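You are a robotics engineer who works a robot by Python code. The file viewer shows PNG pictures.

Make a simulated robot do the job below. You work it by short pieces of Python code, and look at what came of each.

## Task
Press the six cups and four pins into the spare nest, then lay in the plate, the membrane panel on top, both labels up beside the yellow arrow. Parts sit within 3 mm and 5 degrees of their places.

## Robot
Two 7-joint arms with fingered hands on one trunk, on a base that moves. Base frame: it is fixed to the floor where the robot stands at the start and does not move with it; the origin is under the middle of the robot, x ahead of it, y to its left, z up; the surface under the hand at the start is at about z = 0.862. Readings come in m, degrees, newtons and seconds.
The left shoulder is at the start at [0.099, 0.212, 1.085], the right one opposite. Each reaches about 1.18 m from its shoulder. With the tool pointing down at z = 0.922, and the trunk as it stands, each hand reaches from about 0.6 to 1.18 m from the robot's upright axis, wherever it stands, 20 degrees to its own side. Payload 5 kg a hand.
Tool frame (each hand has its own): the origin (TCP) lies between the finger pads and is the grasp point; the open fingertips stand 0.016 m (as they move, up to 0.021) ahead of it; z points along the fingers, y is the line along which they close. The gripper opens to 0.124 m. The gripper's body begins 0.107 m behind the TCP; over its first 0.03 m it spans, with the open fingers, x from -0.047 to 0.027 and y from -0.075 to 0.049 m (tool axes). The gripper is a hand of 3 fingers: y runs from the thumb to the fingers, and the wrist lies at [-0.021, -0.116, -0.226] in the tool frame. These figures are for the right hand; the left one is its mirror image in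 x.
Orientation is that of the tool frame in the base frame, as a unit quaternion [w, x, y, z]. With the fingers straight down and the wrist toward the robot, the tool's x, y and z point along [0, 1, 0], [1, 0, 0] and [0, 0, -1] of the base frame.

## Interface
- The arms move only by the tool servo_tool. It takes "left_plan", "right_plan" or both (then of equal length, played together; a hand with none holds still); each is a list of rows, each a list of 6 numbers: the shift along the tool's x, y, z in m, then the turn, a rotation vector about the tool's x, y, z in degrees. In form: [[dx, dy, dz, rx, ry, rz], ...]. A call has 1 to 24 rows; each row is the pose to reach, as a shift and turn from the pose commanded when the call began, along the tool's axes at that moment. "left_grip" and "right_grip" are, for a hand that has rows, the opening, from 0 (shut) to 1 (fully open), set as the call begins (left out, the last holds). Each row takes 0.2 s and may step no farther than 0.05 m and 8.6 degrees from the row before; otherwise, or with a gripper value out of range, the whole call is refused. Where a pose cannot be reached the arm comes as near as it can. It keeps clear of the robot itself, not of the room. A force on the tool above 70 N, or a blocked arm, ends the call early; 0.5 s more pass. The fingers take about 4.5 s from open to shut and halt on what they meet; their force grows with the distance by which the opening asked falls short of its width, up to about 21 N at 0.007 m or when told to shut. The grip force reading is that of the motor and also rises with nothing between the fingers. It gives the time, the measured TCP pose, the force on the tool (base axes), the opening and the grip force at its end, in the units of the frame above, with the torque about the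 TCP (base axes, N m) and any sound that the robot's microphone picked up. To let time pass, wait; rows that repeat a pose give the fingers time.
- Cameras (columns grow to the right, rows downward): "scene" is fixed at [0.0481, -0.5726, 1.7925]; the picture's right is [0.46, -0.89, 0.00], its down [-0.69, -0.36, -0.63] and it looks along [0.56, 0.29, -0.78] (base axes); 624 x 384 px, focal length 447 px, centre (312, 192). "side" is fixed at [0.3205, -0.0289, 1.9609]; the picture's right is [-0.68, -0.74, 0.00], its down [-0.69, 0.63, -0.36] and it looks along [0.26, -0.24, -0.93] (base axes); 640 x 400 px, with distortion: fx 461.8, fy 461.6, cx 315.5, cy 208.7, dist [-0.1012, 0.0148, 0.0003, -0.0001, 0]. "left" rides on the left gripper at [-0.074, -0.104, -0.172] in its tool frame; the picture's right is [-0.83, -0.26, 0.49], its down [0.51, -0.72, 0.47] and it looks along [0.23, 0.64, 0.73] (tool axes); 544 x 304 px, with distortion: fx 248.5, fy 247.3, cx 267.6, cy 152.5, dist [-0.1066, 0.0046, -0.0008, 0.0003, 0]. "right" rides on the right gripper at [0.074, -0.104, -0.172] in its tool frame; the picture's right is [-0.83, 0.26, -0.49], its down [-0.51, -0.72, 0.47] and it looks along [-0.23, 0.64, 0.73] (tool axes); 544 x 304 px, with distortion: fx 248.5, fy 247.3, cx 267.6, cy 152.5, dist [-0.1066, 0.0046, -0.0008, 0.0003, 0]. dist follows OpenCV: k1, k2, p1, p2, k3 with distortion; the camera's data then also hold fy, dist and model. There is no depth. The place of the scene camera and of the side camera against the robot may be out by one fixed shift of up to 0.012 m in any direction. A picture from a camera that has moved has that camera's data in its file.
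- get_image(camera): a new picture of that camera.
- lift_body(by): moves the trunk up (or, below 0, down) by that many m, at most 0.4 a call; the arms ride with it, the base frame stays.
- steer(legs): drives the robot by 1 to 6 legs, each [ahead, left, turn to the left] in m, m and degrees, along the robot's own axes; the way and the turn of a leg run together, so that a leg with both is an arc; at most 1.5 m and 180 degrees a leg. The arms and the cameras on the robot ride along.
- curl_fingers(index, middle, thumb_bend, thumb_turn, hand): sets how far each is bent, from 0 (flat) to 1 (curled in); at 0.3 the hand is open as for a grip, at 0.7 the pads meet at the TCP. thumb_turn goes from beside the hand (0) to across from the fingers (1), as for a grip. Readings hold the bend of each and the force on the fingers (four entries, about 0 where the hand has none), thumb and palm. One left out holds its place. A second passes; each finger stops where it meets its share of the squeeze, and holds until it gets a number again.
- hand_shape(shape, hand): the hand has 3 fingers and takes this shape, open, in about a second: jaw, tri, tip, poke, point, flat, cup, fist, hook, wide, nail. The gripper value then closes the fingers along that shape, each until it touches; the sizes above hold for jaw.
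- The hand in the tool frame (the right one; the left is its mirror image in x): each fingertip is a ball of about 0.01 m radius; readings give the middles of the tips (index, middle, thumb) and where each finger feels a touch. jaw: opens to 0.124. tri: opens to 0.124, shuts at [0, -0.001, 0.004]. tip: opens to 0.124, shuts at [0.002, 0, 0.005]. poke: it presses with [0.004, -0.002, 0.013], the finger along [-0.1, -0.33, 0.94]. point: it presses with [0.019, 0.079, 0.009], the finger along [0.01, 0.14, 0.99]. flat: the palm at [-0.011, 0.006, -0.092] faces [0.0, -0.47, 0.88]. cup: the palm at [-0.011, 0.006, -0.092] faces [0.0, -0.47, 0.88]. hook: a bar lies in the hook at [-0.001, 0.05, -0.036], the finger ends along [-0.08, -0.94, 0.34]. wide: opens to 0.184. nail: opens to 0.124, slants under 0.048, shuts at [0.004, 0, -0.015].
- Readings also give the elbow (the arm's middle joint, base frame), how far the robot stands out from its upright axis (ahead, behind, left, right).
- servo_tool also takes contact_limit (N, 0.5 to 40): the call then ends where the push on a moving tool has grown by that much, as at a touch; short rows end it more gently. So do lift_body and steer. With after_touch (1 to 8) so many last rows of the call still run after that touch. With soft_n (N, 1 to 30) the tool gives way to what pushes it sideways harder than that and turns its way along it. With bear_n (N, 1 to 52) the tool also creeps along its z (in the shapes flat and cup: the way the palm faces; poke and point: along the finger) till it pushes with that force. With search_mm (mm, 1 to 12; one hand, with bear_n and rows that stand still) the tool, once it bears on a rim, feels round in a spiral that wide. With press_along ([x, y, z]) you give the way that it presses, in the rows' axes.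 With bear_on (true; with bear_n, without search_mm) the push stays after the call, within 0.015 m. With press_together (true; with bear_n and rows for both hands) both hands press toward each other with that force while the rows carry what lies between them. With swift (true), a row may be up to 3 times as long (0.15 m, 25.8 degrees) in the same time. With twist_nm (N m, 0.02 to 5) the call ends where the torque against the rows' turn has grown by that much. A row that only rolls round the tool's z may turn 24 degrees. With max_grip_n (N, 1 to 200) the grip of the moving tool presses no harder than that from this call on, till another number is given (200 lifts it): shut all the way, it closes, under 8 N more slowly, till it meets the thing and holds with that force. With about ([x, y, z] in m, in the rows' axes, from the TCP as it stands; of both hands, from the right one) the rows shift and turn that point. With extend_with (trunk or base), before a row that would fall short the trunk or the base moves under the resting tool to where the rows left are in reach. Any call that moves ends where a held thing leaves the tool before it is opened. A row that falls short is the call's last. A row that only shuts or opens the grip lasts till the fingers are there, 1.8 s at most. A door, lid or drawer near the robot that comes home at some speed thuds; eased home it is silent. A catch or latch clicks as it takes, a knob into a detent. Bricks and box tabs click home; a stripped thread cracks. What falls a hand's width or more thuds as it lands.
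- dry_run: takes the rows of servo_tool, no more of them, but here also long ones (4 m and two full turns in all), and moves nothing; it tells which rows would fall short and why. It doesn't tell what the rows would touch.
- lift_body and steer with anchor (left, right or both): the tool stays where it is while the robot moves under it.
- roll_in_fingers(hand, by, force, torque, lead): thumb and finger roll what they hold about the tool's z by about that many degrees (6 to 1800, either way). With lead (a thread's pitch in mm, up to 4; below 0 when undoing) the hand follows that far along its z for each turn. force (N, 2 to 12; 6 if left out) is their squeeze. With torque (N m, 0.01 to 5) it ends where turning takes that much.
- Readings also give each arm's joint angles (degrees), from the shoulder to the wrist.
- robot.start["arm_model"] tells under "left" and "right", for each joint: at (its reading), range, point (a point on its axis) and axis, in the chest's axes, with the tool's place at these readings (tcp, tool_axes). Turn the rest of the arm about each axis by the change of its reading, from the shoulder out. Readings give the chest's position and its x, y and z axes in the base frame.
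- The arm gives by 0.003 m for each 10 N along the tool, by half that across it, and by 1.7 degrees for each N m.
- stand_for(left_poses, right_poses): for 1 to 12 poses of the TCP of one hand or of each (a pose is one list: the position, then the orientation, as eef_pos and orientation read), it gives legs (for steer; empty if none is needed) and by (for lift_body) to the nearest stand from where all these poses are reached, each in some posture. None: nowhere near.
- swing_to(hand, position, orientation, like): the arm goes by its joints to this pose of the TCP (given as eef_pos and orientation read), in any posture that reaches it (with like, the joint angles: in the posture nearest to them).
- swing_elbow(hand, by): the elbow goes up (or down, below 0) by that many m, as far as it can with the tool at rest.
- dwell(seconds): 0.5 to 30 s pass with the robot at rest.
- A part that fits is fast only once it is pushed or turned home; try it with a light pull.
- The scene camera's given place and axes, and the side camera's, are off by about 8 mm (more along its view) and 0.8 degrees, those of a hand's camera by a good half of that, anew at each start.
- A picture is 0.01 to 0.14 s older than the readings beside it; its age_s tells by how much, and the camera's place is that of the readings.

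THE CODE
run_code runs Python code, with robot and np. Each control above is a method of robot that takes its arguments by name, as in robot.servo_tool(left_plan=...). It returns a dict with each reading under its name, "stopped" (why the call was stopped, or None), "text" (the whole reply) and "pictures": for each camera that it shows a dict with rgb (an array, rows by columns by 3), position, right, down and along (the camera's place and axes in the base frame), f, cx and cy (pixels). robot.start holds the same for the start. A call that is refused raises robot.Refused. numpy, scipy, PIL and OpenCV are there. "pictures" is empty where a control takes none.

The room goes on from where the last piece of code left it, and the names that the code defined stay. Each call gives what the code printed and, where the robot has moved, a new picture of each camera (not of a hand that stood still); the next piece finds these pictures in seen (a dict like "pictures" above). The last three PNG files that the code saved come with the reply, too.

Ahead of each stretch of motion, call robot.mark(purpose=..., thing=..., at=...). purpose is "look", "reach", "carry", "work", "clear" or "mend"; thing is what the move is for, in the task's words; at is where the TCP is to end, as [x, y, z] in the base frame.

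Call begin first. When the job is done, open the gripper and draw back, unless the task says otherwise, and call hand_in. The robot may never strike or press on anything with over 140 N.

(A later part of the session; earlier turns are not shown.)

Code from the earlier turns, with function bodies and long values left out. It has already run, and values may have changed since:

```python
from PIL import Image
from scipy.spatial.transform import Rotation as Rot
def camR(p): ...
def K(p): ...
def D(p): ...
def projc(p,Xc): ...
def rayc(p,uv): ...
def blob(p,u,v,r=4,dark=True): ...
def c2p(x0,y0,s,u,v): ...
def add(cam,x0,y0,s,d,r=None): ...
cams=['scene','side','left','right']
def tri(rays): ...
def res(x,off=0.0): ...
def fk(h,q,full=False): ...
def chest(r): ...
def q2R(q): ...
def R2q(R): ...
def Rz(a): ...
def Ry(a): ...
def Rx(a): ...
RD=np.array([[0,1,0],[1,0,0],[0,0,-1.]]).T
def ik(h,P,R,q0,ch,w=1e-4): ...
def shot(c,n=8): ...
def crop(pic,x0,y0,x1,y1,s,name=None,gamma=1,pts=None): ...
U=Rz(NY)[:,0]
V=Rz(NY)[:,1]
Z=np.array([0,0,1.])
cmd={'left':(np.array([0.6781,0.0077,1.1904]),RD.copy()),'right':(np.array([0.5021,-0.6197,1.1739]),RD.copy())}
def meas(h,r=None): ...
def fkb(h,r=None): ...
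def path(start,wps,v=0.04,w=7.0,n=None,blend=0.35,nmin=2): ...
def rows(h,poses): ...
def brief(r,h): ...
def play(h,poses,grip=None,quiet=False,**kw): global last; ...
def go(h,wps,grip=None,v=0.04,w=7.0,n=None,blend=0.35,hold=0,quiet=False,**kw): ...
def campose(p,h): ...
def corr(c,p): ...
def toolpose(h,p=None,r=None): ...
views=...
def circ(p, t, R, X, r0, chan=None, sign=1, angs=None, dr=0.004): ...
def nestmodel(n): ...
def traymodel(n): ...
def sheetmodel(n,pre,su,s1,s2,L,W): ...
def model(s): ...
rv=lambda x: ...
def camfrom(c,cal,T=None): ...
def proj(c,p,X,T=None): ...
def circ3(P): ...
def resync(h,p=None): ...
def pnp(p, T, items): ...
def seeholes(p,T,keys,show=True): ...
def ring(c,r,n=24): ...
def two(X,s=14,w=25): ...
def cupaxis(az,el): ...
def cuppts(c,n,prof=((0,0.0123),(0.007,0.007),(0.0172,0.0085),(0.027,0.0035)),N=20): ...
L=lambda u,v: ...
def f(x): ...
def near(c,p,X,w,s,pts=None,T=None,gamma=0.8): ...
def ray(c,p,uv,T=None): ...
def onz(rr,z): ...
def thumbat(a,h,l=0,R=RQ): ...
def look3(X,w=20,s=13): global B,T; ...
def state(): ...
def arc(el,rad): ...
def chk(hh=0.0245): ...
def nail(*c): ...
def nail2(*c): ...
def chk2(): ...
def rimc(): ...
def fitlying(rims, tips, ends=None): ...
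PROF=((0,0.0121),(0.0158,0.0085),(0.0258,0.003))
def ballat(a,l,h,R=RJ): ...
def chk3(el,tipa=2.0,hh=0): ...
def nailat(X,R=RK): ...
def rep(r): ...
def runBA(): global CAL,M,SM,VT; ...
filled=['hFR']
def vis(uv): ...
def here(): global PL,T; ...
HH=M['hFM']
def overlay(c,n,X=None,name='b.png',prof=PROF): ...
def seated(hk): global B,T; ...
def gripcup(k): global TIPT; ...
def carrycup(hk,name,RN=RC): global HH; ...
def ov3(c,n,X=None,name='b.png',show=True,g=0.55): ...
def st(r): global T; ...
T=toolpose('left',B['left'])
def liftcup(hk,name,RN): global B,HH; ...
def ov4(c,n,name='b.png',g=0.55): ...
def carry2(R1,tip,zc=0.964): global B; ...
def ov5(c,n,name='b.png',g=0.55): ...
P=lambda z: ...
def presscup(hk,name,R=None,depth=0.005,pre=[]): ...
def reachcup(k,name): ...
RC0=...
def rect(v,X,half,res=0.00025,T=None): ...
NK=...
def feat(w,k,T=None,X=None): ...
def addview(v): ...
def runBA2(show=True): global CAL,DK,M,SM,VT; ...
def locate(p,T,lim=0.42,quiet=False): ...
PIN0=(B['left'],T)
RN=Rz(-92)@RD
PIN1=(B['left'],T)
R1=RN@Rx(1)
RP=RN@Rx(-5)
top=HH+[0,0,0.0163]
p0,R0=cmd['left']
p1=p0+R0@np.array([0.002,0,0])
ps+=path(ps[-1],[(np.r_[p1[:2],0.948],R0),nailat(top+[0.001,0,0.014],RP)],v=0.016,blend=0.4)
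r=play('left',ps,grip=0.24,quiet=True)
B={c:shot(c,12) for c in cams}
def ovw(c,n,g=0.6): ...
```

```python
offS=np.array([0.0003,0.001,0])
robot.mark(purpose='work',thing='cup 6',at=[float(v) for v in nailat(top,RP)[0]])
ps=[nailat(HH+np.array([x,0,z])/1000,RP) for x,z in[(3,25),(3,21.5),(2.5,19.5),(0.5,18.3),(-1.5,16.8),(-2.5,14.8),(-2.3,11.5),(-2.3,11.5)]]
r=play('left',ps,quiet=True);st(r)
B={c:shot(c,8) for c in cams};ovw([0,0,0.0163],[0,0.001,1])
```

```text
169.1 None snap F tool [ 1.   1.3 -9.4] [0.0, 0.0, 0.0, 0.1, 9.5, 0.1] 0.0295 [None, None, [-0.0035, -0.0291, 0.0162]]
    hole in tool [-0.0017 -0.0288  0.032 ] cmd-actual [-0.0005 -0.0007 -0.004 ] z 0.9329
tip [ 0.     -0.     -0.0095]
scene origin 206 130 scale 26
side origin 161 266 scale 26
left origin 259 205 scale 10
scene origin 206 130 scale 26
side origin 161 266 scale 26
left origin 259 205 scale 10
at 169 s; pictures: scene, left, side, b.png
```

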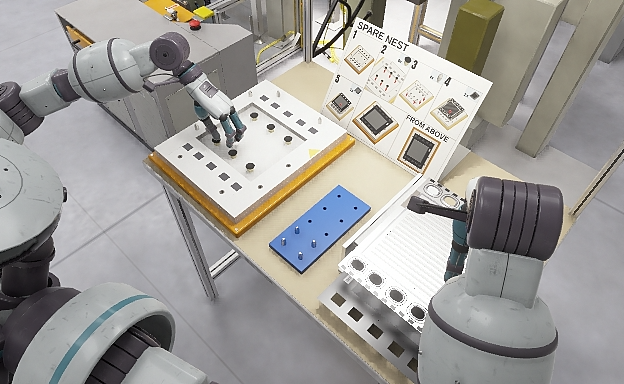

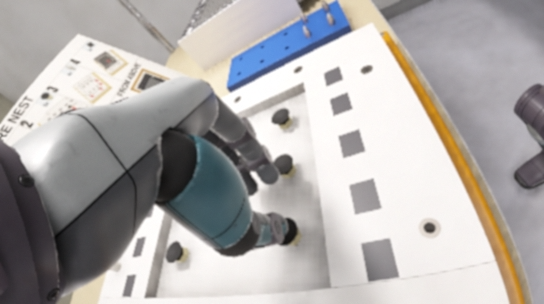

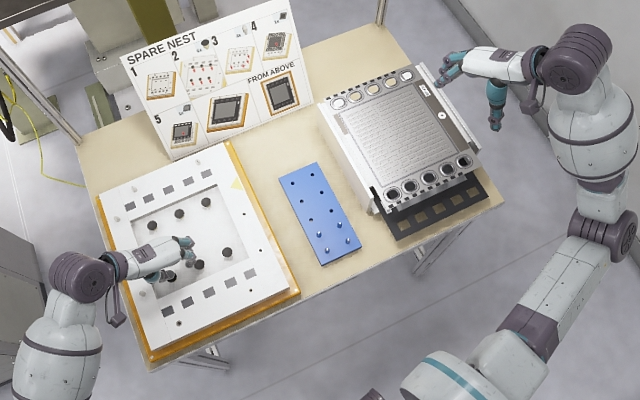

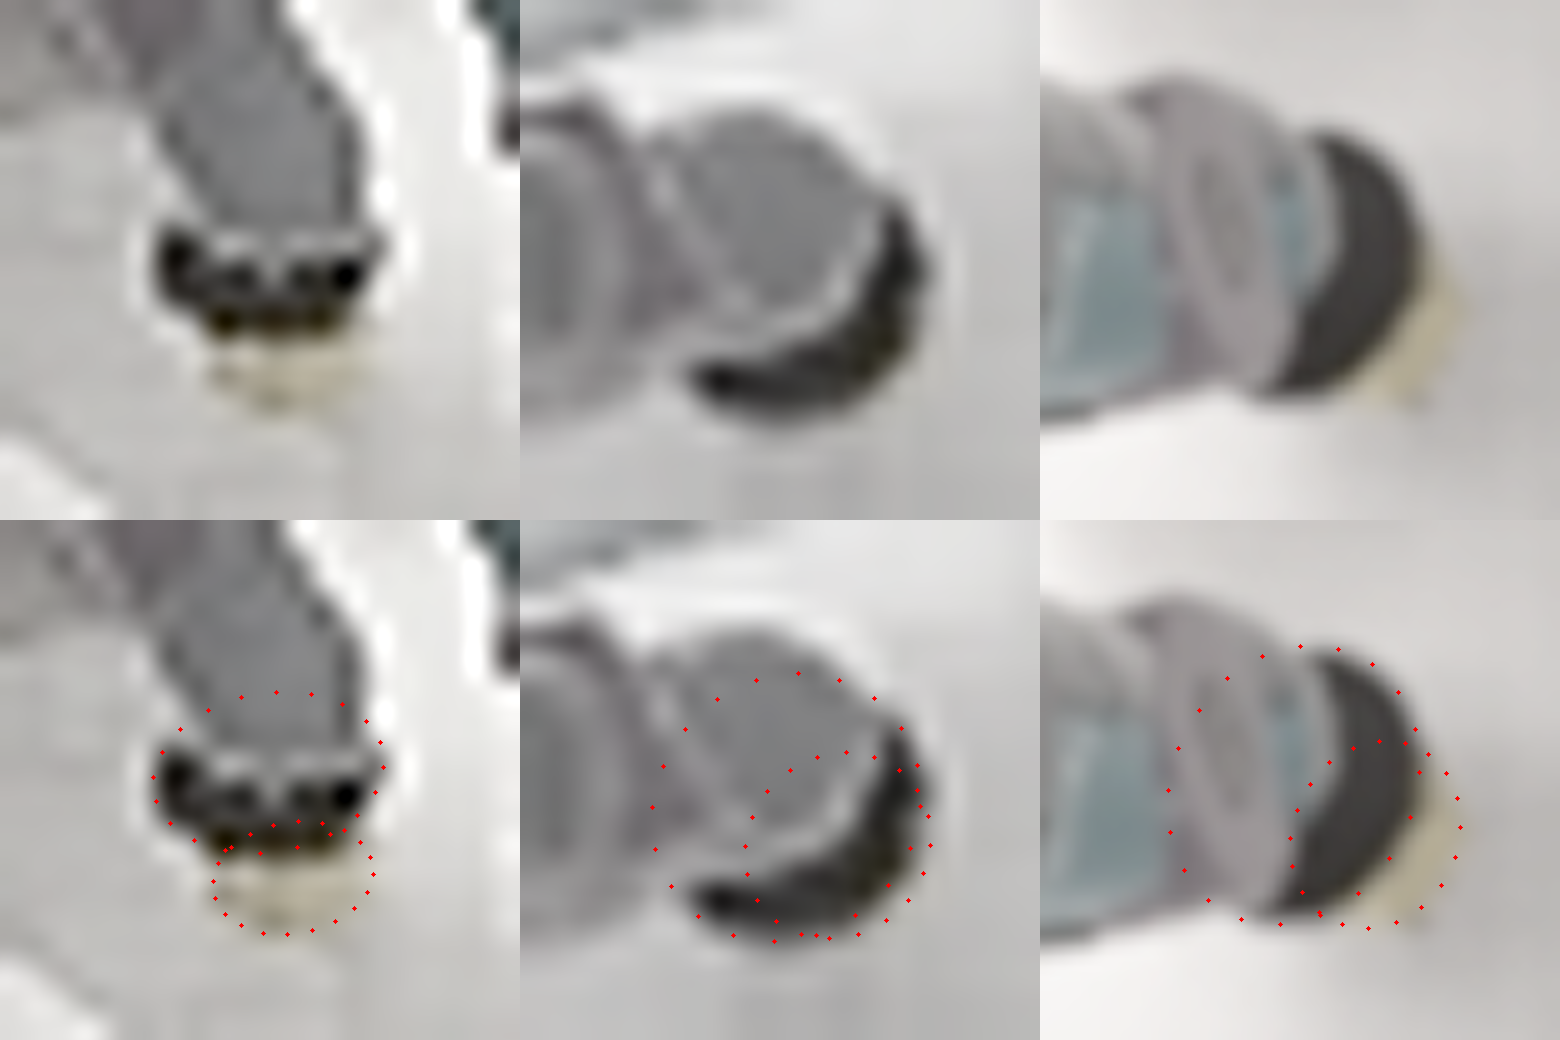

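```python
RC=RC0
views['N4']={'cam':'left','p':B['left'],'T':toolpose('left',B['left'])};addview('N4');runBA2(False)
print({k:((M[k]-np.r_[SM[:2],0])@np.c_[U,V]*1000).round(1).tolist() for k in NK[6:10]},SM[:5])
T=VT['N4'];ZT=SM[22]
def pinpts(X,z0,r=0.005,h1=0.015,h=0.0225,r2=0.0025):
    return np.vstack([ring(np.r_[X[:2],z0],r)[::2],ring(np.r_[X[:2],z0+h1],r)[::2],ring(np.r_[X[:2],z0+h],r2)[::3]])
rowsI=[]
for show in(0,1):
  for c,p,TT in[('left',)+PIN0,('left',)+PIN1]:
    rowsI.append(np.hstack([near(c,p,M[k]-[0,0,0.01],17,12,pinpts(M[k],ZT) if show else None,TT,0.7) for k in('p1','p2','p3','p4')]))
Image.fromarray(np.vstack(rowsI)).save('a.png')
rowsI=[]
for show in(0,1):
    rowsI.append(np.hstack([near('left',B['left'],M['p1']-[0,0,0.01],14,15,pinpts(M['p1'],ZT) if show else None,T,0.7),near('right',B['right'],M['p3']-[0,0,0.01],14,15,pinpts(M['p3'],ZT) if show else None,VT['R0'],0.7),crop(views['N3']['p'],100,276,128,304,15),crop(views['N3']['p'],256,272,284,300,15)]))
rowsI.append(np.hstack([crop(B['side'],226,16,254,44,15),crop(B['scene'],426,64,454,92,15),crop(B['right'],160,0,188,28,15),crop(B['scene'],183,110,211,138,15)]))
Image.fromarray(np.vstack(rowsI)).save('b.png')
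```

```text
N4 ['pRF', 'pRN', 'pNR', 'pNL', 'sN1', 'sN2', 'sN3', 'sN4', 'sN5']
{'pRF': [0.3, -143.0], 'pRN': [-99.6, -142.8], 'pNR': [-176.7, -85.7], 'pNL': [-176.8, 89.3]} [  0.7612  -0.0306 -16.9042   0.9145   0.8985]
left origin 293 187 scale 12
left origin 301 128 scale 12
left origin 351 188 scale 12
left origin 352 122 scale 12
left origin 309 200 scale 12
left origin 314 147 scale 12
left origin 359 202 scale 12
left origin 360 144 scale 12
left origin 293 187 scale 12
left origin 301 128 scale 12
left origin 351 188 scale 12
left origin 352 122 scale 12
left origin 309 200 scale 12
left origin 314 147 scale 12
left origin 359 202 scale 12
left origin 360 144 scale 12
left origin 292 16 scale 15
right origin 0 129 scale 15
left origin 292 16 scale 15
right origin 0 129 scale 15
at 169 s; pictures: a.png, b.png
```

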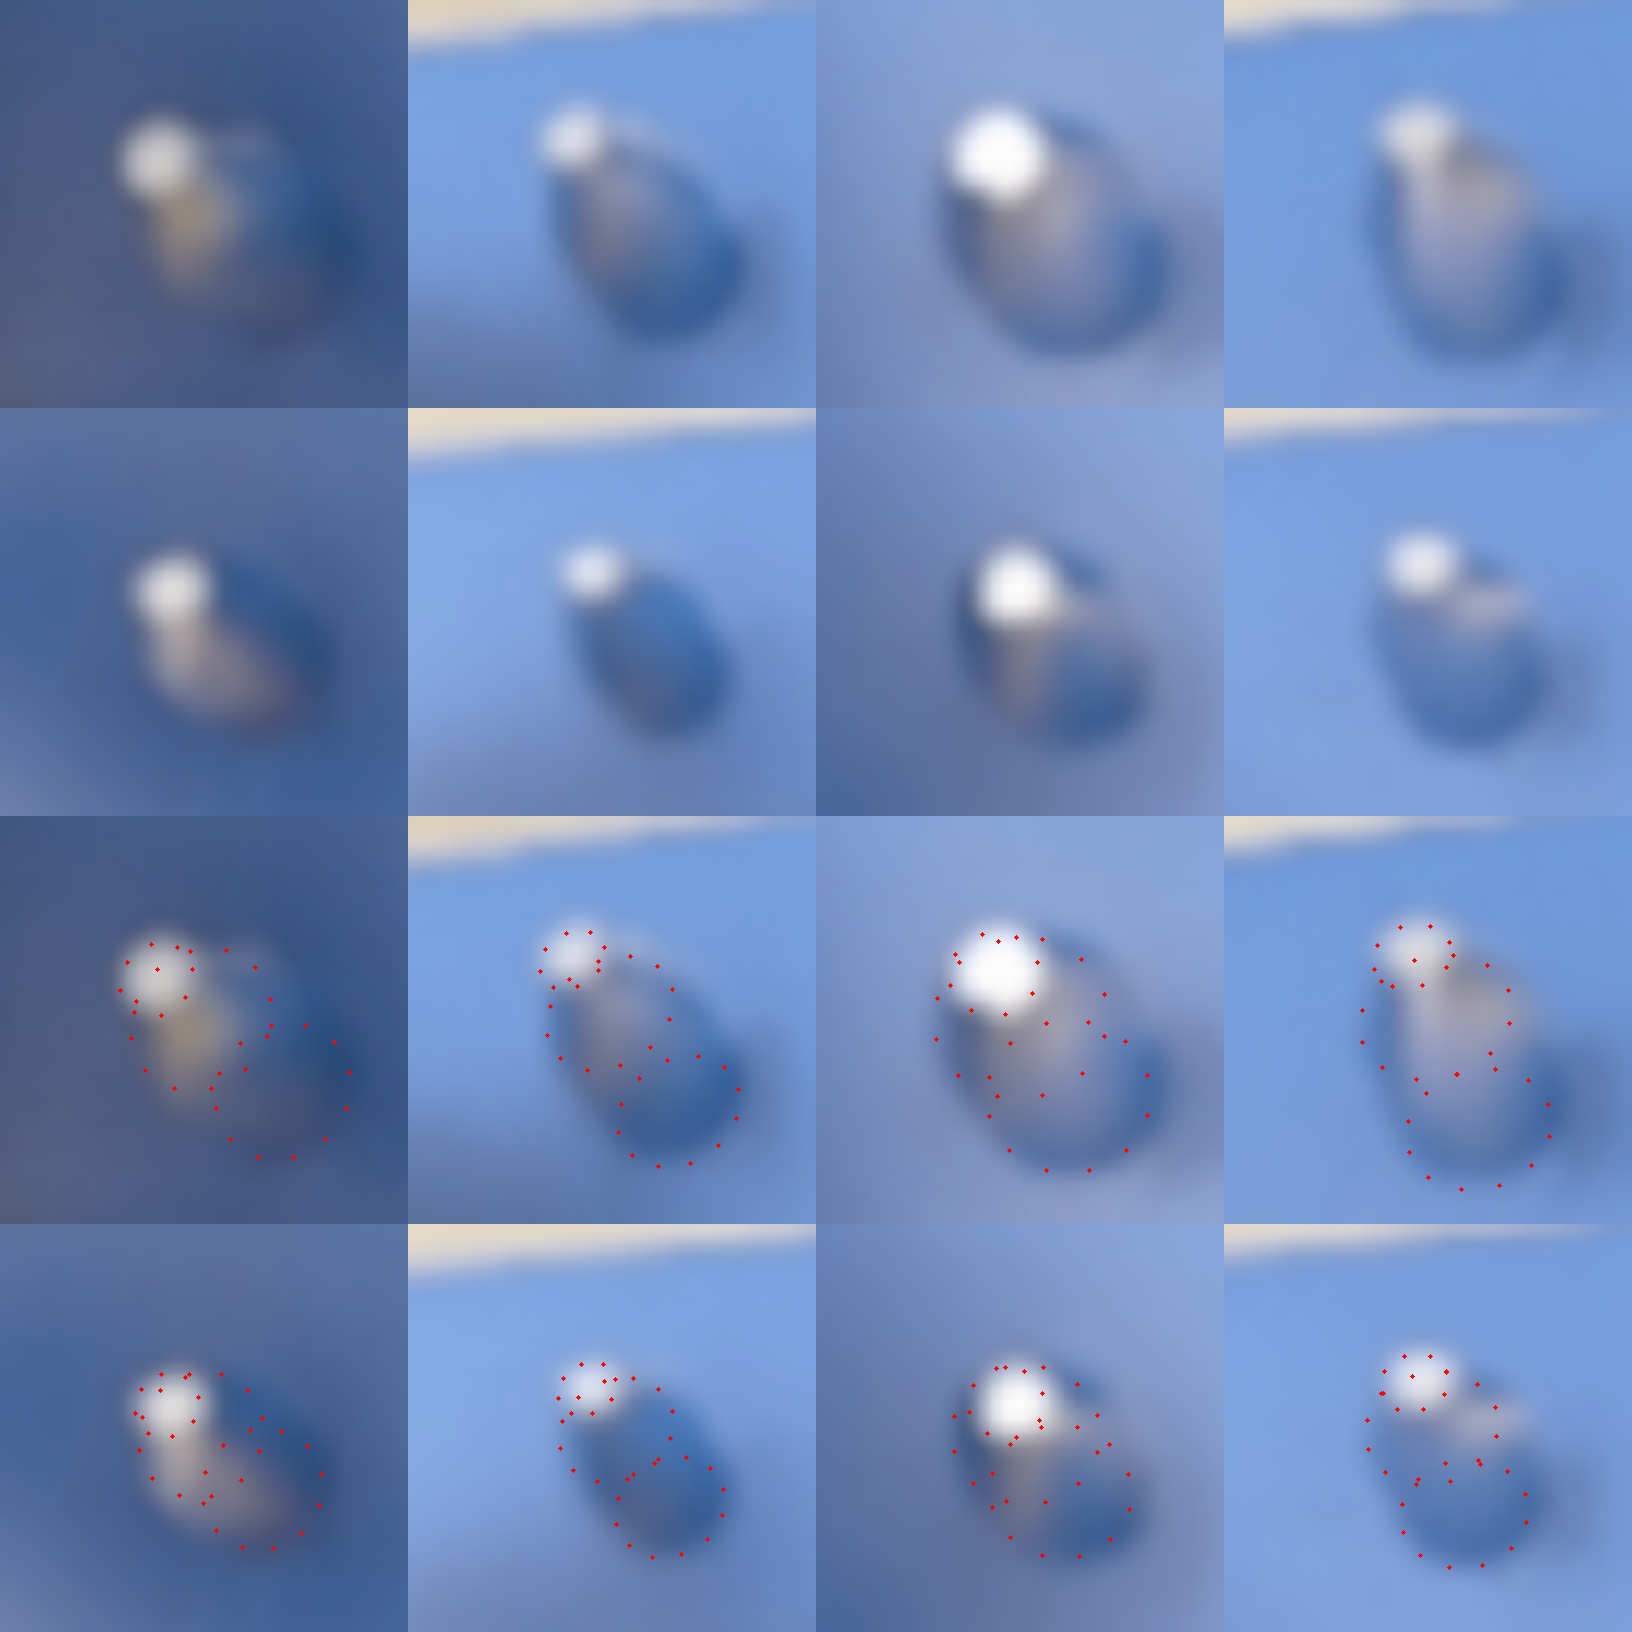

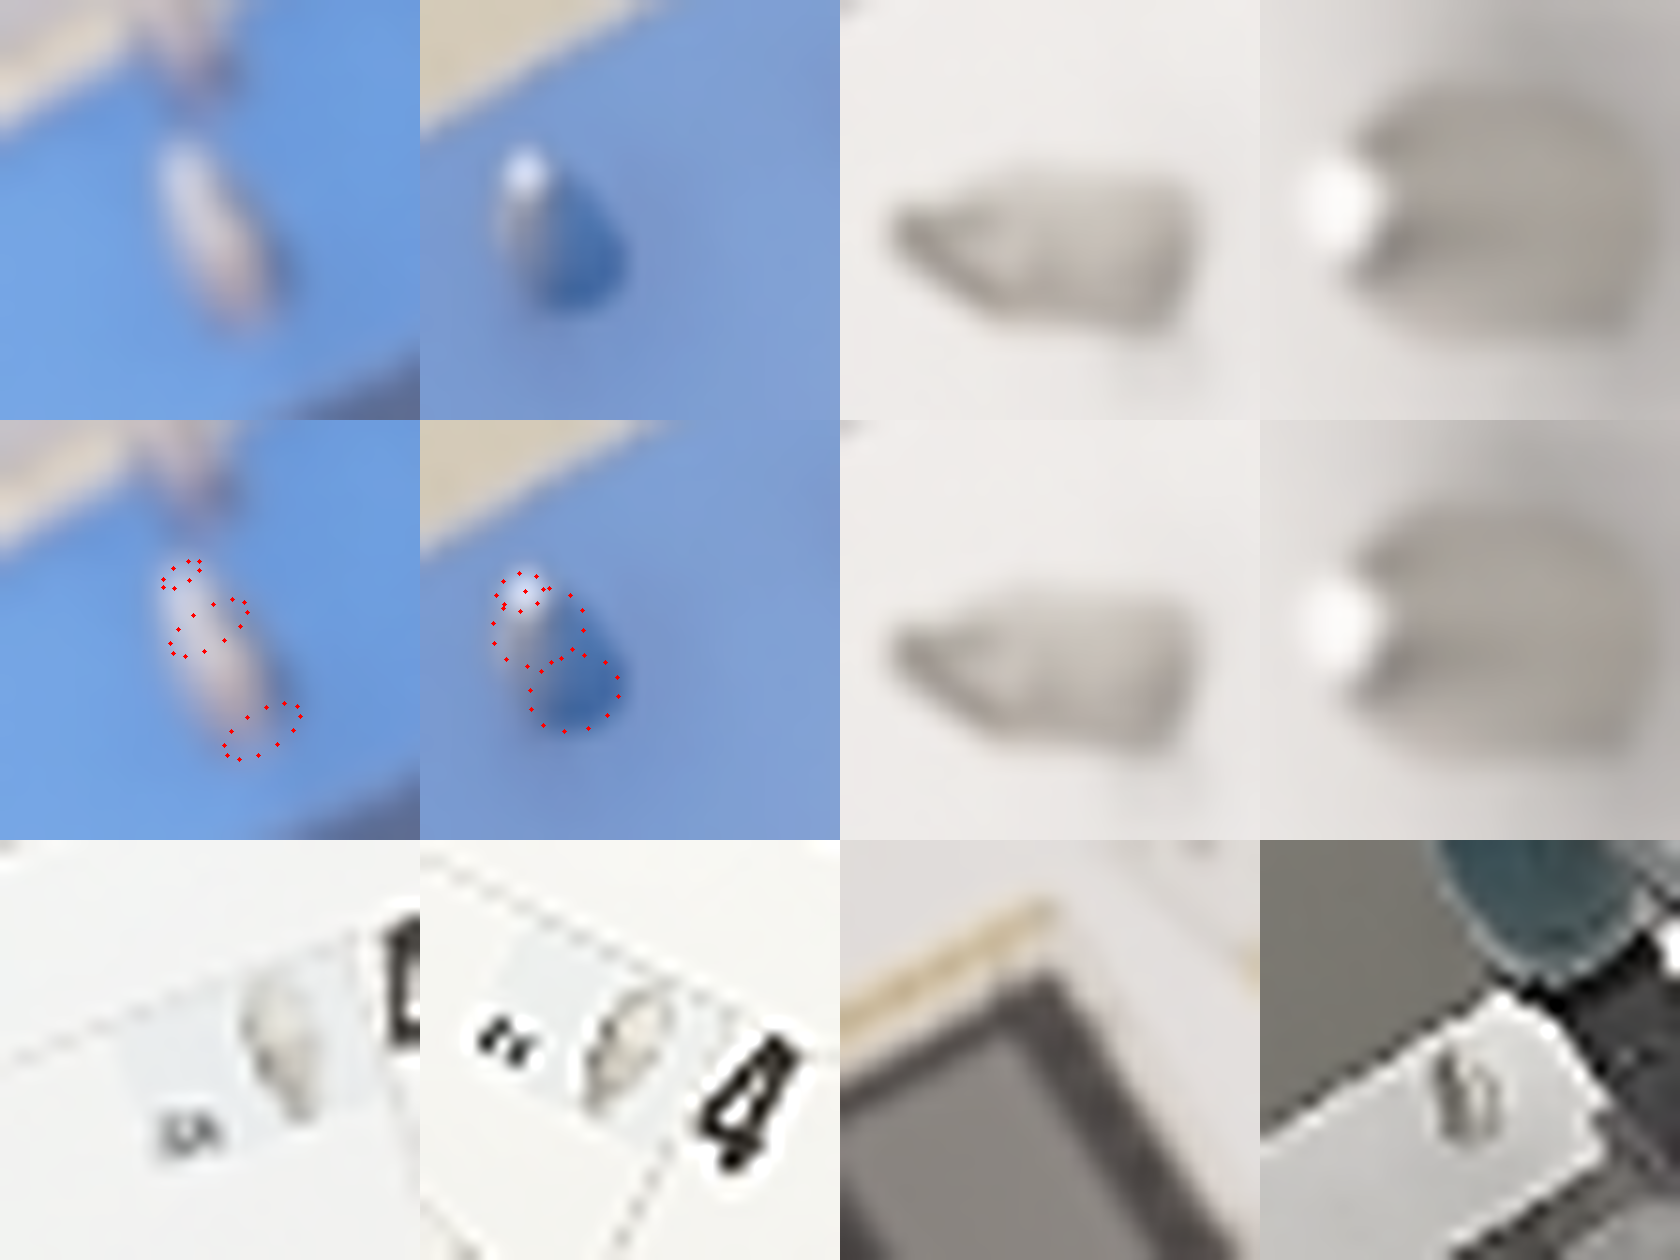

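```python
RQ=Rz(-50)@RD
p0,R0=cmd['left']
robot.mark(purpose='reach',thing='pin 1',at=[float(M['p1'][0]),float(M['p1'][1]),0.893])
r=go('left',[(np.r_[p0[:2],0.95],R0),(np.r_[p0[:2]+[-0.01,-0.03],0.972],Rz(-85)@RD)],v=0.025,quiet=True)
r=robot.hand_shape(shape='tip',hand='left');last=r;print(r['text'][:1500])
```

```text
time_s: 171.4
left_eef_pos: [0.7042, -0.0018, 0.9731]
left_orientation: [0.001, 0.999, 0.043, 0.0]
left_force: [0.0, 0.1, 0.1]
left_wrist_torque: [0.0, -0.01, 0.01]
left_grip_width: 0.1102
left_grasp_force: 0.0
left_shape: tip
left_bend: [0.31, 0.92, 0.34, 0.98]
left_finger forces: [0.1, 0.0, 0.1, 0.1, 0.1, 0.0]
left_fingertips: [[-0.0011, 0.0705, 0.003], [0.0134, -0.0042, -0.0549], [0.0, -0.0711, 0.0027]]
left_joint angles: [121.6, 37.9, -70.0, 102.4, 103.2, -72.7, -21.1]
left_elbow: [0.4944, 0.4807, 1.0626]
right_eef_pos: [0.5021, -0.619, 1.1748]
right_orientation: [0.0, 0.707, 0.708, 0.001]
right_force: [-0.3, -0.7, 0.2]
right_wrist_torque: [-0.01, 0.02, 0.01]
right_grip_width: 0.1237
right_grasp_force: 0.0
right_shape: jaw
right_bend: [0.3, 0.3, 0.3, 0.97]
right_finger forces: [0.0, 0.0, 0.1, 0.0, 0.0, 0.0]
right_fingertips: [[0.0082, 0.0712, 0.0036], [-0.0158, 0.0716, 0.0049], [0.0001, -0.0717, 0.0011]]
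right_joint angles: [37.4, 82.1, 51.3, 107.1, 88.2, -106.3, 11.4]
right_elbow: [0.1222, -0.6881, 1.0498]
trunk travel left (down, up): [-0.274, 0.289]
robot x, y, heading: [-0.0001, 0.0033, 0.1]
stands out: [0.771, 0.297, 0.568, 0.766]
chest position: [0.0823, -0.0007, 1.0965]
chest axes: [[0.8065, 0.0, -0.5912], [0.0, 1.0, 0.0], [0.5912, 0.0, 0.8065]]
at 171 s; pictures: scene, left, side
```

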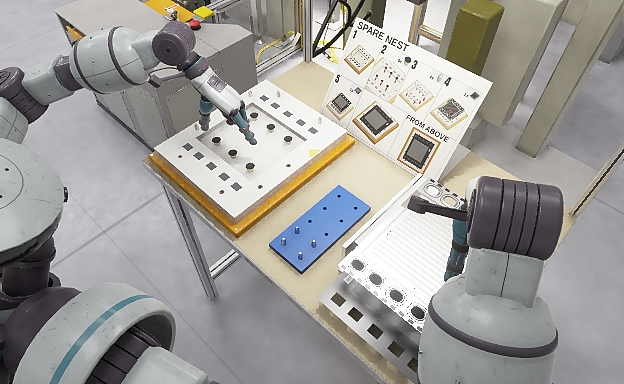

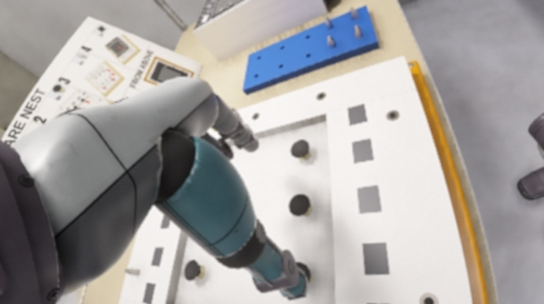

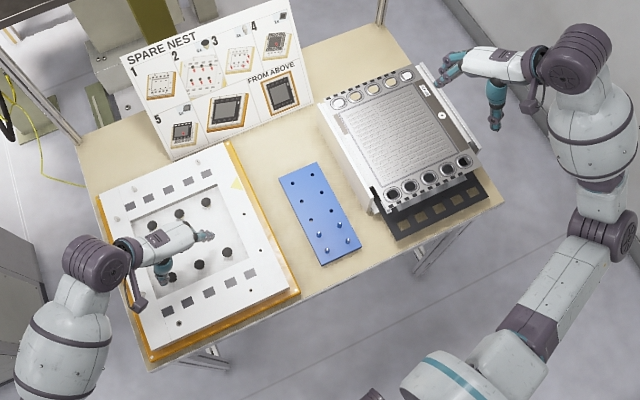

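```python
views['N5']={'cam':'left','p':shot('left',6)};views['N5']['T']=toolpose('left',views['N5']['p']);addview('N5');print(robot.start['robot x, y, heading'])
PK=['p1','p2','p3','p4'];intray=list(PK)
def blob(p,X,T,sign,rad,cam='left'):
    im,Pw,ok,(t,R)=rect({'cam':cam,'p':p},X,rad,0.0002,T)
    n=im.shape[0];ii,jj=np.mgrid[:n,:n];rr=np.hypot(ii-n//2,jj-n//2)*0.0002;msk=rr<rad
    if not ok[msk].all(): return None
    g=im[:,:,0] if sign>0 else im[:,:,2];rim=msk&(rr>rad-0.001)
    if sign<0:
        bg=np.median(g[rim]);pk=g[msk].min()
        if np.abs(g[rim]/bg-1).max()>0.25 or pk>0.6*bg or np.median(im[:,:,0][rim])>0.8*bg: return None
        wt=np.clip(((bg+pk)/2-g)/(bg-pk)*4+0.5,0,1)*msk
    else:
        pk=g[rr<0.002].max();bg=np.percentile(g[rim],90)
        if pk<bg+30 or pk<140: return None
        wt=np.clip((g-(bg+pk)/2)/(pk-bg)*4+0.5,0,1)*msk
    c=(Pw*wt[...,None]).sum((0,1))/wt.sum();return projc(p,(c-t)@R)[0],c-X
def locate(p,T,lim=0.42,quiet=False):
    T0=T
    for it in range(2):
        t,R=camfrom('left',CAL['left'],T);items=[];nm=[]
        for k in PK+['c%d'%i for i in range(1,7)]:
            if np.linalg.norm(M[k]-t)>0.29: continue
            X=M[k] if k in intray else np.r_[M[k][:2],ZT]
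            a=blob(p,X,T,1 if k in intray else -1,0.0055 if k in intray else 0.009)
            if a is not None: items.append((X,a[0],0.3));nm.append(k)
        for k in NK:
            if k in filled or np.linalg.norm(M[k]-t)>lim: continue
            a=feat({'cam':'left','p':p},k,T)
            if a is not None: items.append((M[k],a[0],0.1));nm.append(k)
        if not items:
            if not quiet: print('no features')
            return T
        T,e=pnp(p,T0,items)
    if not quiet:print('   locate',nm,(T[0]-T0[0]).round(4),np.degrees(Rot.from_matrix(T[1]@T0[1].T).as_rotvec()).round(2),np.abs(e).max().round(1))
    return T
PPROF=((0,0.0025),(0.0095,0.006),(0.0222,0.006),(0.032,0.003))
def ovp(c,n,hole=None,g=0.6,name='b.png'):
    # c: pin top in tool frame, n: axis (downwards) in tool frame
    n=np.array(n,float);n/=np.linalg.norm(n);print('stem tip',np.array(c)+0.032*n)
    pts=cuppts(T[0]+T[1]@np.array(c),-T[1]@n,PPROF,12);X=T[0]+T[1]@(np.array(c)+0.018*n)
    if hole is not None: pts=np.vstack([pts,ring(hole,0.007)])
    import io,contextlib
    with contextlib.redirect_stdout(io.StringIO()):
        im=np.vstack([np.hstack([near('scene',B['scene'],X,10,21,P,None,g),near('right',B['right'],X,15,14,P,VT['R0'],g),near('side',B['side'],X,10,21,P,None,g),near('left',B['left'],X,21,10,P,T,g)]) for P in(None,pts)])
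    Image.fromarray(im).save(name)
GP=np.array([-0.001,0,0])
g=np.r_[M['p1'][:2],0.892]-RQ@GP+[0.0005,0.0003,0]
p0=cmd['left'][0];d=g-p0
ps=path(cmd['left'],[(np.r_[(p0+0.75*d)[:2],0.96],Rz(-56)@RD),(g+[0,0,0.04],RQ)],n=15,blend=0.5)+[(g+[0,0,z],RQ) for z in(0.03,0.021,0.014,0.011)]
r=play('left',ps,grip=0.2,quiet=True);print(r['left_fingertips'],r['left_grip_width'],r['left_finger forces'])
here();B={c:shot(c,8) for c in cams};c=T[1].T@(M['p1']-T[0]);print(c,cmd['left'][0]-T[0]);ovp(c,[0,0,1])
```

```text
N5 ['pRF', 'pRN', 'pNR', 'sN2', 'sN3', 'sN4', 'sN5', 'sF2']
[-0.0001, 0.0033, 0.1]
[[-0.0022, 0.0217, 0.0053], [0.013, -0.0039, -0.0566], [0.0001, -0.0236, 0.0029]] 0.026 [0.0, 0.0, 0.1, 0.1, 0.0, 0.1]
   locate ['p2', 'p4', 'c6'] [ 0.0003  0.0007 -0.0006] [0.02 0.02 0.  ] 1.3
[-0.0015 -0.0007  0.0059] [-0.0003  0.0005  0.0006]
stem tip [-0.0015 -0.0007  0.0379]
at 178 s; pictures: scene, left, side, b.png
```

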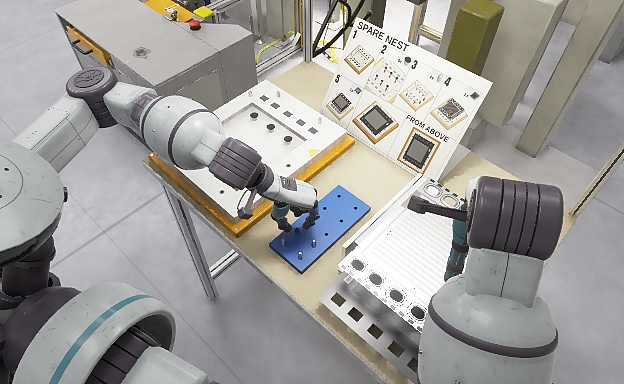

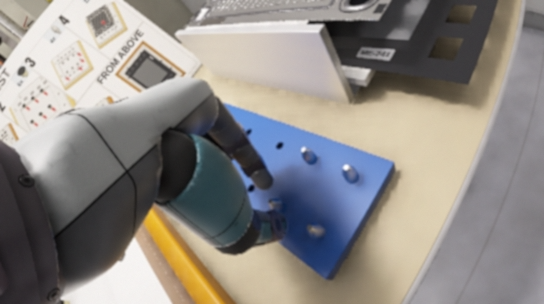

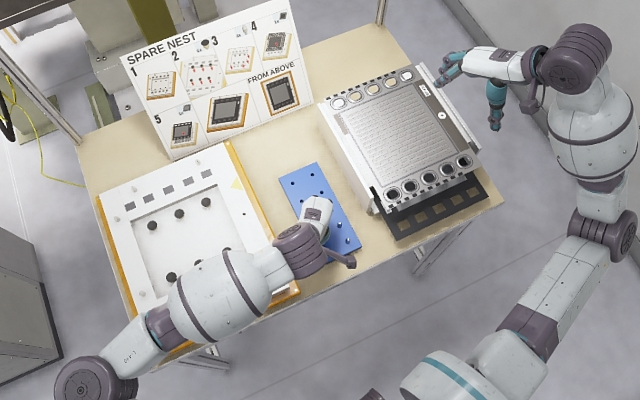

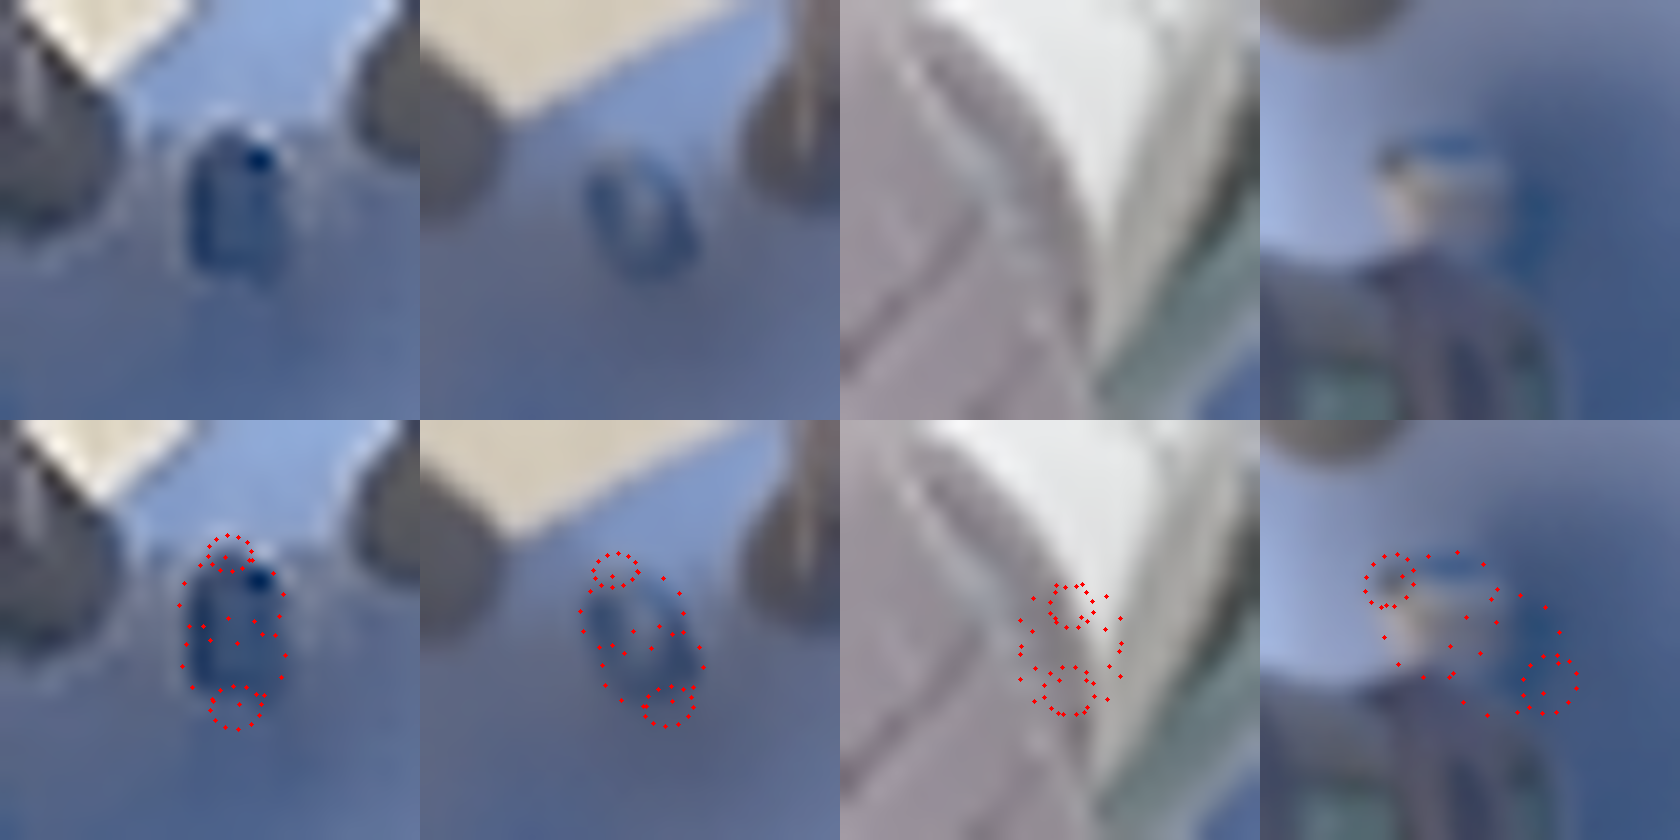

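```python
def rep(r): print(r['time_s'],r['stopped'],r.get('heard'),'F',(cmd['left'][1].T@np.array(r['left_force'])).round(1),r['left_finger forces'],r['left_grip_width'],'touch',r.get('left_touch'),'tips',r['left_fingertips'][0],r['left_fingertips'][2])
p0=cmd['left'][0]
r=play('left',[(p0-[0,0,z],RQ) for z in(0.006,0.0095,0.0106)],quiet=True);rep(r)
r=play('left',[cmd['left']],grip=0,max_grip_n=10,quiet=True);rep(r)
intray.remove('p1');here();c0=T[1].T@(M['p1']-T[0]);print(c0,cmd['left'][0]-T[0])
B={c:shot(c,8) for c in cams};ovp(c0,[0,0,1],name='a.png')
p0=cmd['left'][0]
robot.mark(purpose='carry',thing='pin 1',at=[float(v) for v in M['pRF']+[0,0,0.018]])
r=play('left',[(p0+[0,0,z],RQ) for z in(0.002,0.005)],quiet=True);rep(r)
here();B={c:shot(c,8) for c in cams};ovp(c0,[0,0,1])
```

```text
179.2 None None F [-0.5  0.3 -0.5] [0.1, 0.1, 0.0, 0.1, 0.1, 0.1] 0.0259 touch None tips [-0.0022, 0.0217, 0.0053] [0.0001, -0.0236, 0.0029]
180.9 None None F [ 0.4  1.  -1.6] [9.6, 0.1, 0.1, 0.1, 8.0, 0.0] 0.0111 touch [[-0.0035, 0.0062, 0.0057], None, [-0.0015, -0.0061, 0.0039]] tips [-0.0032, 0.0125, 0.0047] [0.0007, -0.0146, 0.0023]
   locate ['p2', 'p4', 'c6'] [ 0.0007  0.0002 -0.0002] [0.01 0.02 0.01] 2.6
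[-0.0021  0.0002 -0.0043] [-0.0002 -0.0005  0.0002]
stem tip [-0.0021  0.0002  0.0277]
181.7 None None F [0.2 1.  0.5] [8.3, 0.0, 0.0, 0.0, 7.4, 0.0] 0.011 touch [[-0.0023, 0.0045, 0.0052], None, [-0.0003, -0.0066, 0.0041]] tips [-0.0032, 0.0125, 0.0047] [0.0007, -0.0146, 0.0023]
   locate ['p2', 'p4', 'c6'] [ 0.      0.0005 -0.0008] [0.02 0.02 0.  ] 2.1
stem tip [-0.0021  0.0002  0.0277]
at 182 s; pictures: scene, left, side, a.png, b.png
```

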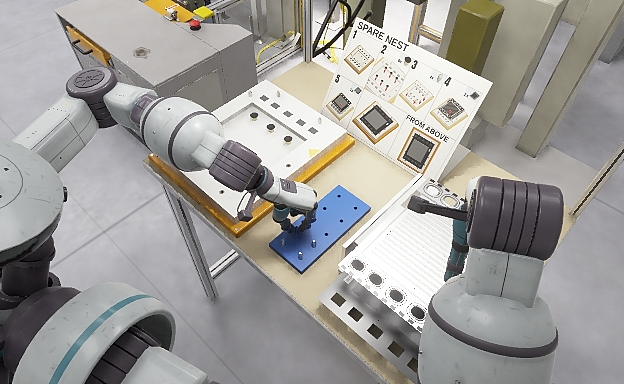

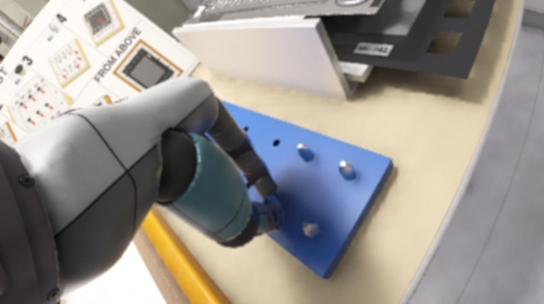

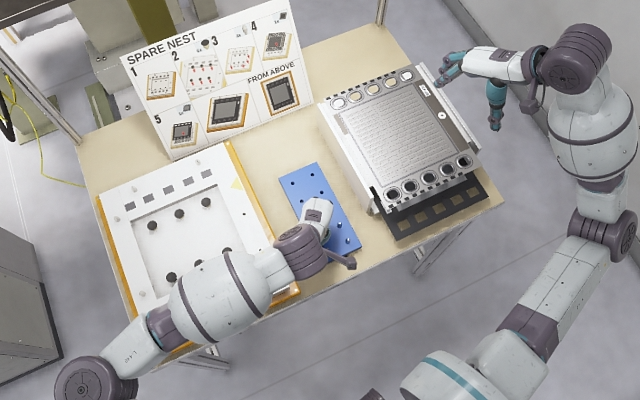

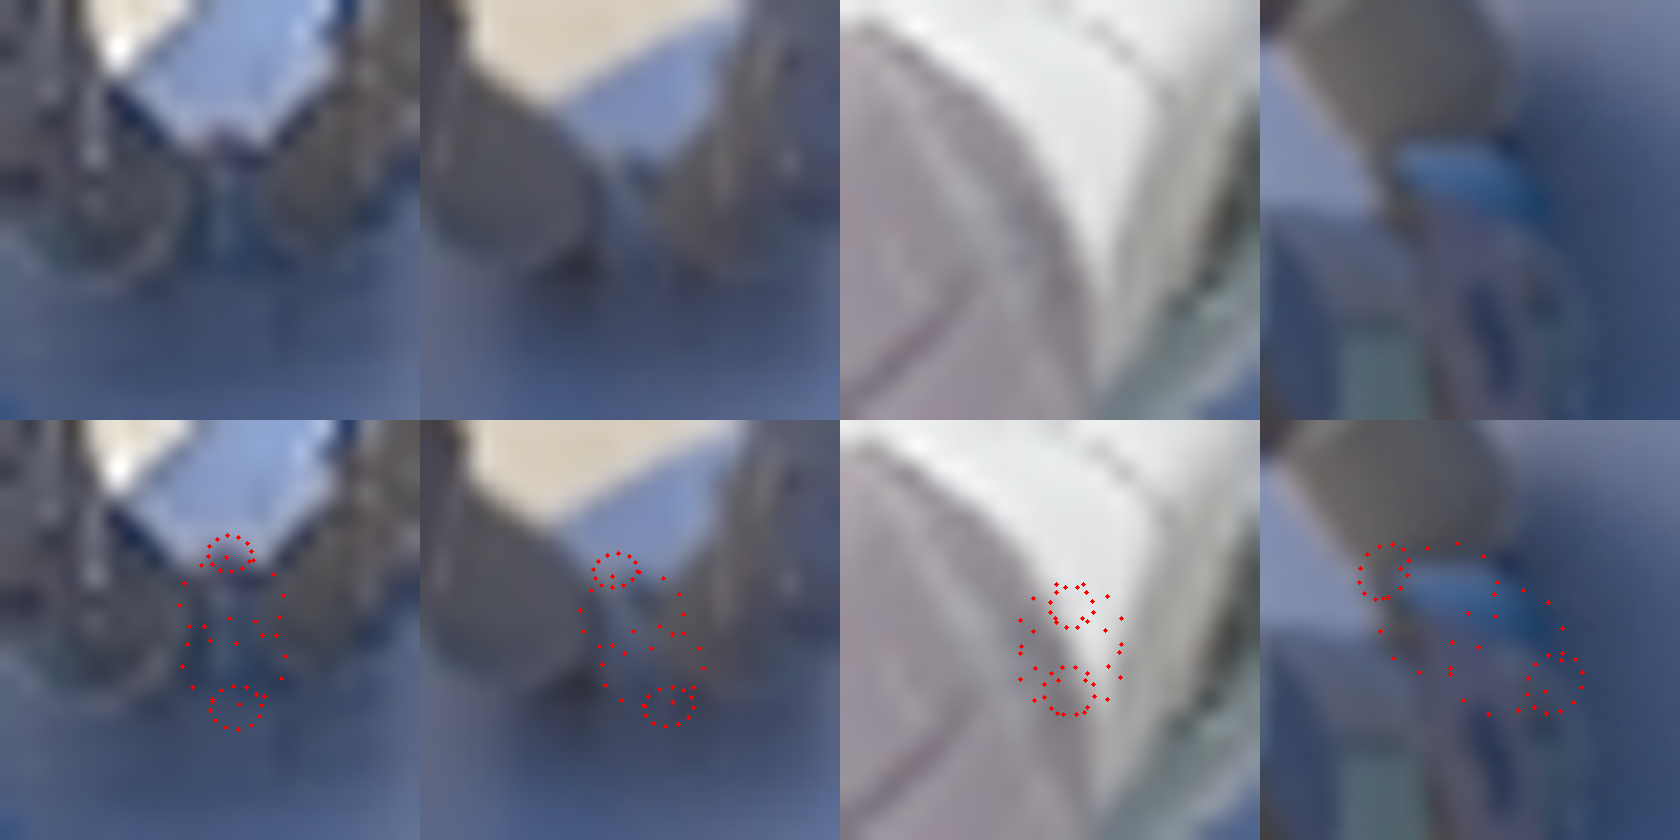

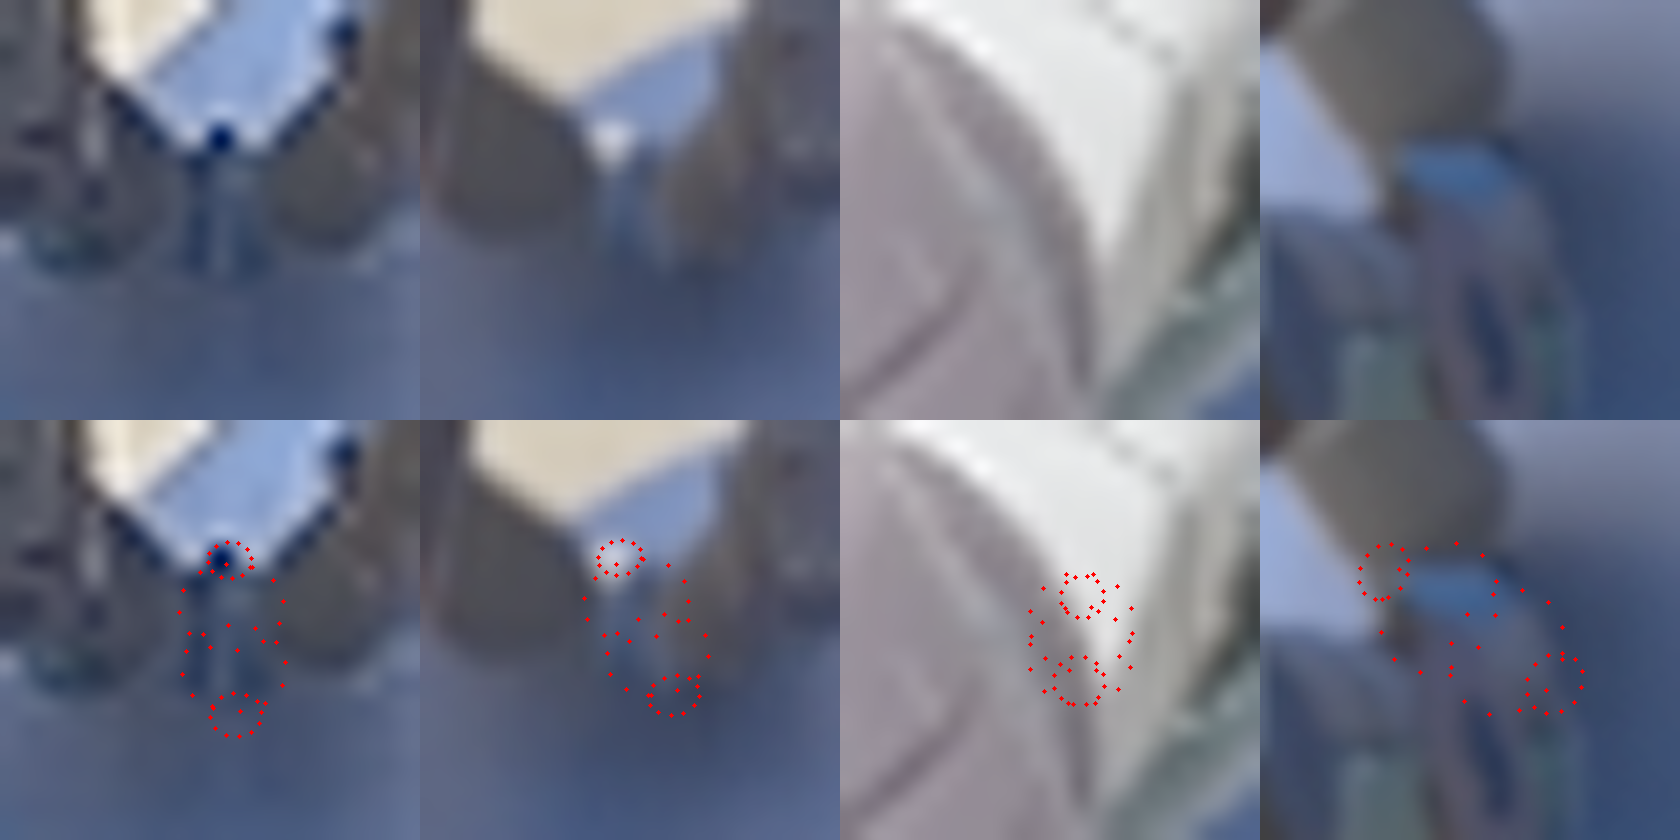

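```python
OFFP=np.array([0.0003,0.0002,0.0])
def carrypin(hk,tip,R1,zc=0.966,via=None):
    global B,HH
    HH=M[hk];p0,R0=cmd['left'];end=HH+OFFP-R1@tip;d=np.r_[(end-p0)[:2],0]
    ps=[(p0+[0,0,z],R0) for z in(0.005,0.015)]
    ps+=path(ps[-1],[(np.r_[(p0+0.04*d)[:2],0.942],R0),(np.r_[(p0+0.3*d)[:2],zc],R0),(np.r_[(p0+0.93*d)[:2],zc],R1),(end+[0,0,0.013],R1)],v=0.033,blend=0.5)
    ps+=[(end+[0,0,z],R1) for z in(0.007,0.004)]
    r=play('left',ps,quiet=True);rep(r);here();print('hole in tool',T[1].T@(HH-T[0]),'cmd-actual',cmd['left'][0]-T[0]);B={c:shot(c,12) for c in cams};return r
tip=np.array([-0.0015,-0.0008,0.028])
r=carrypin('pRF',tip,RQ)
ovp([-0.0015,-0.0008,-0.004],[0,0,1],HH,g=1.0)
```

```text
184.7 None None F [-0.4  0.   0.9] [8.1, 0.1, 0.1, 0.1, 7.9, 0.0] 0.011 touch [[-0.0026, 0.0051, 0.0045], None, [-0.0009, -0.0071, 0.0042]] tips [-0.0032, 0.0125, 0.0047] [-0.0014, -0.0146, 0.0035]
   locate ['p1', 'c5', 'pRN', 'sF2', 'sF3'] [ 0.0007  0.0002 -0.0003] [ 0.12 -0.01  0.02] 1.7
hole in tool [-0.002  -0.0001  0.0317] cmd-actual [ 0.0004 -0.0006  0.0003]
stem tip [-0.0015 -0.0008  0.028 ]
at 185 s; pictures: scene, left, side, b.png
```

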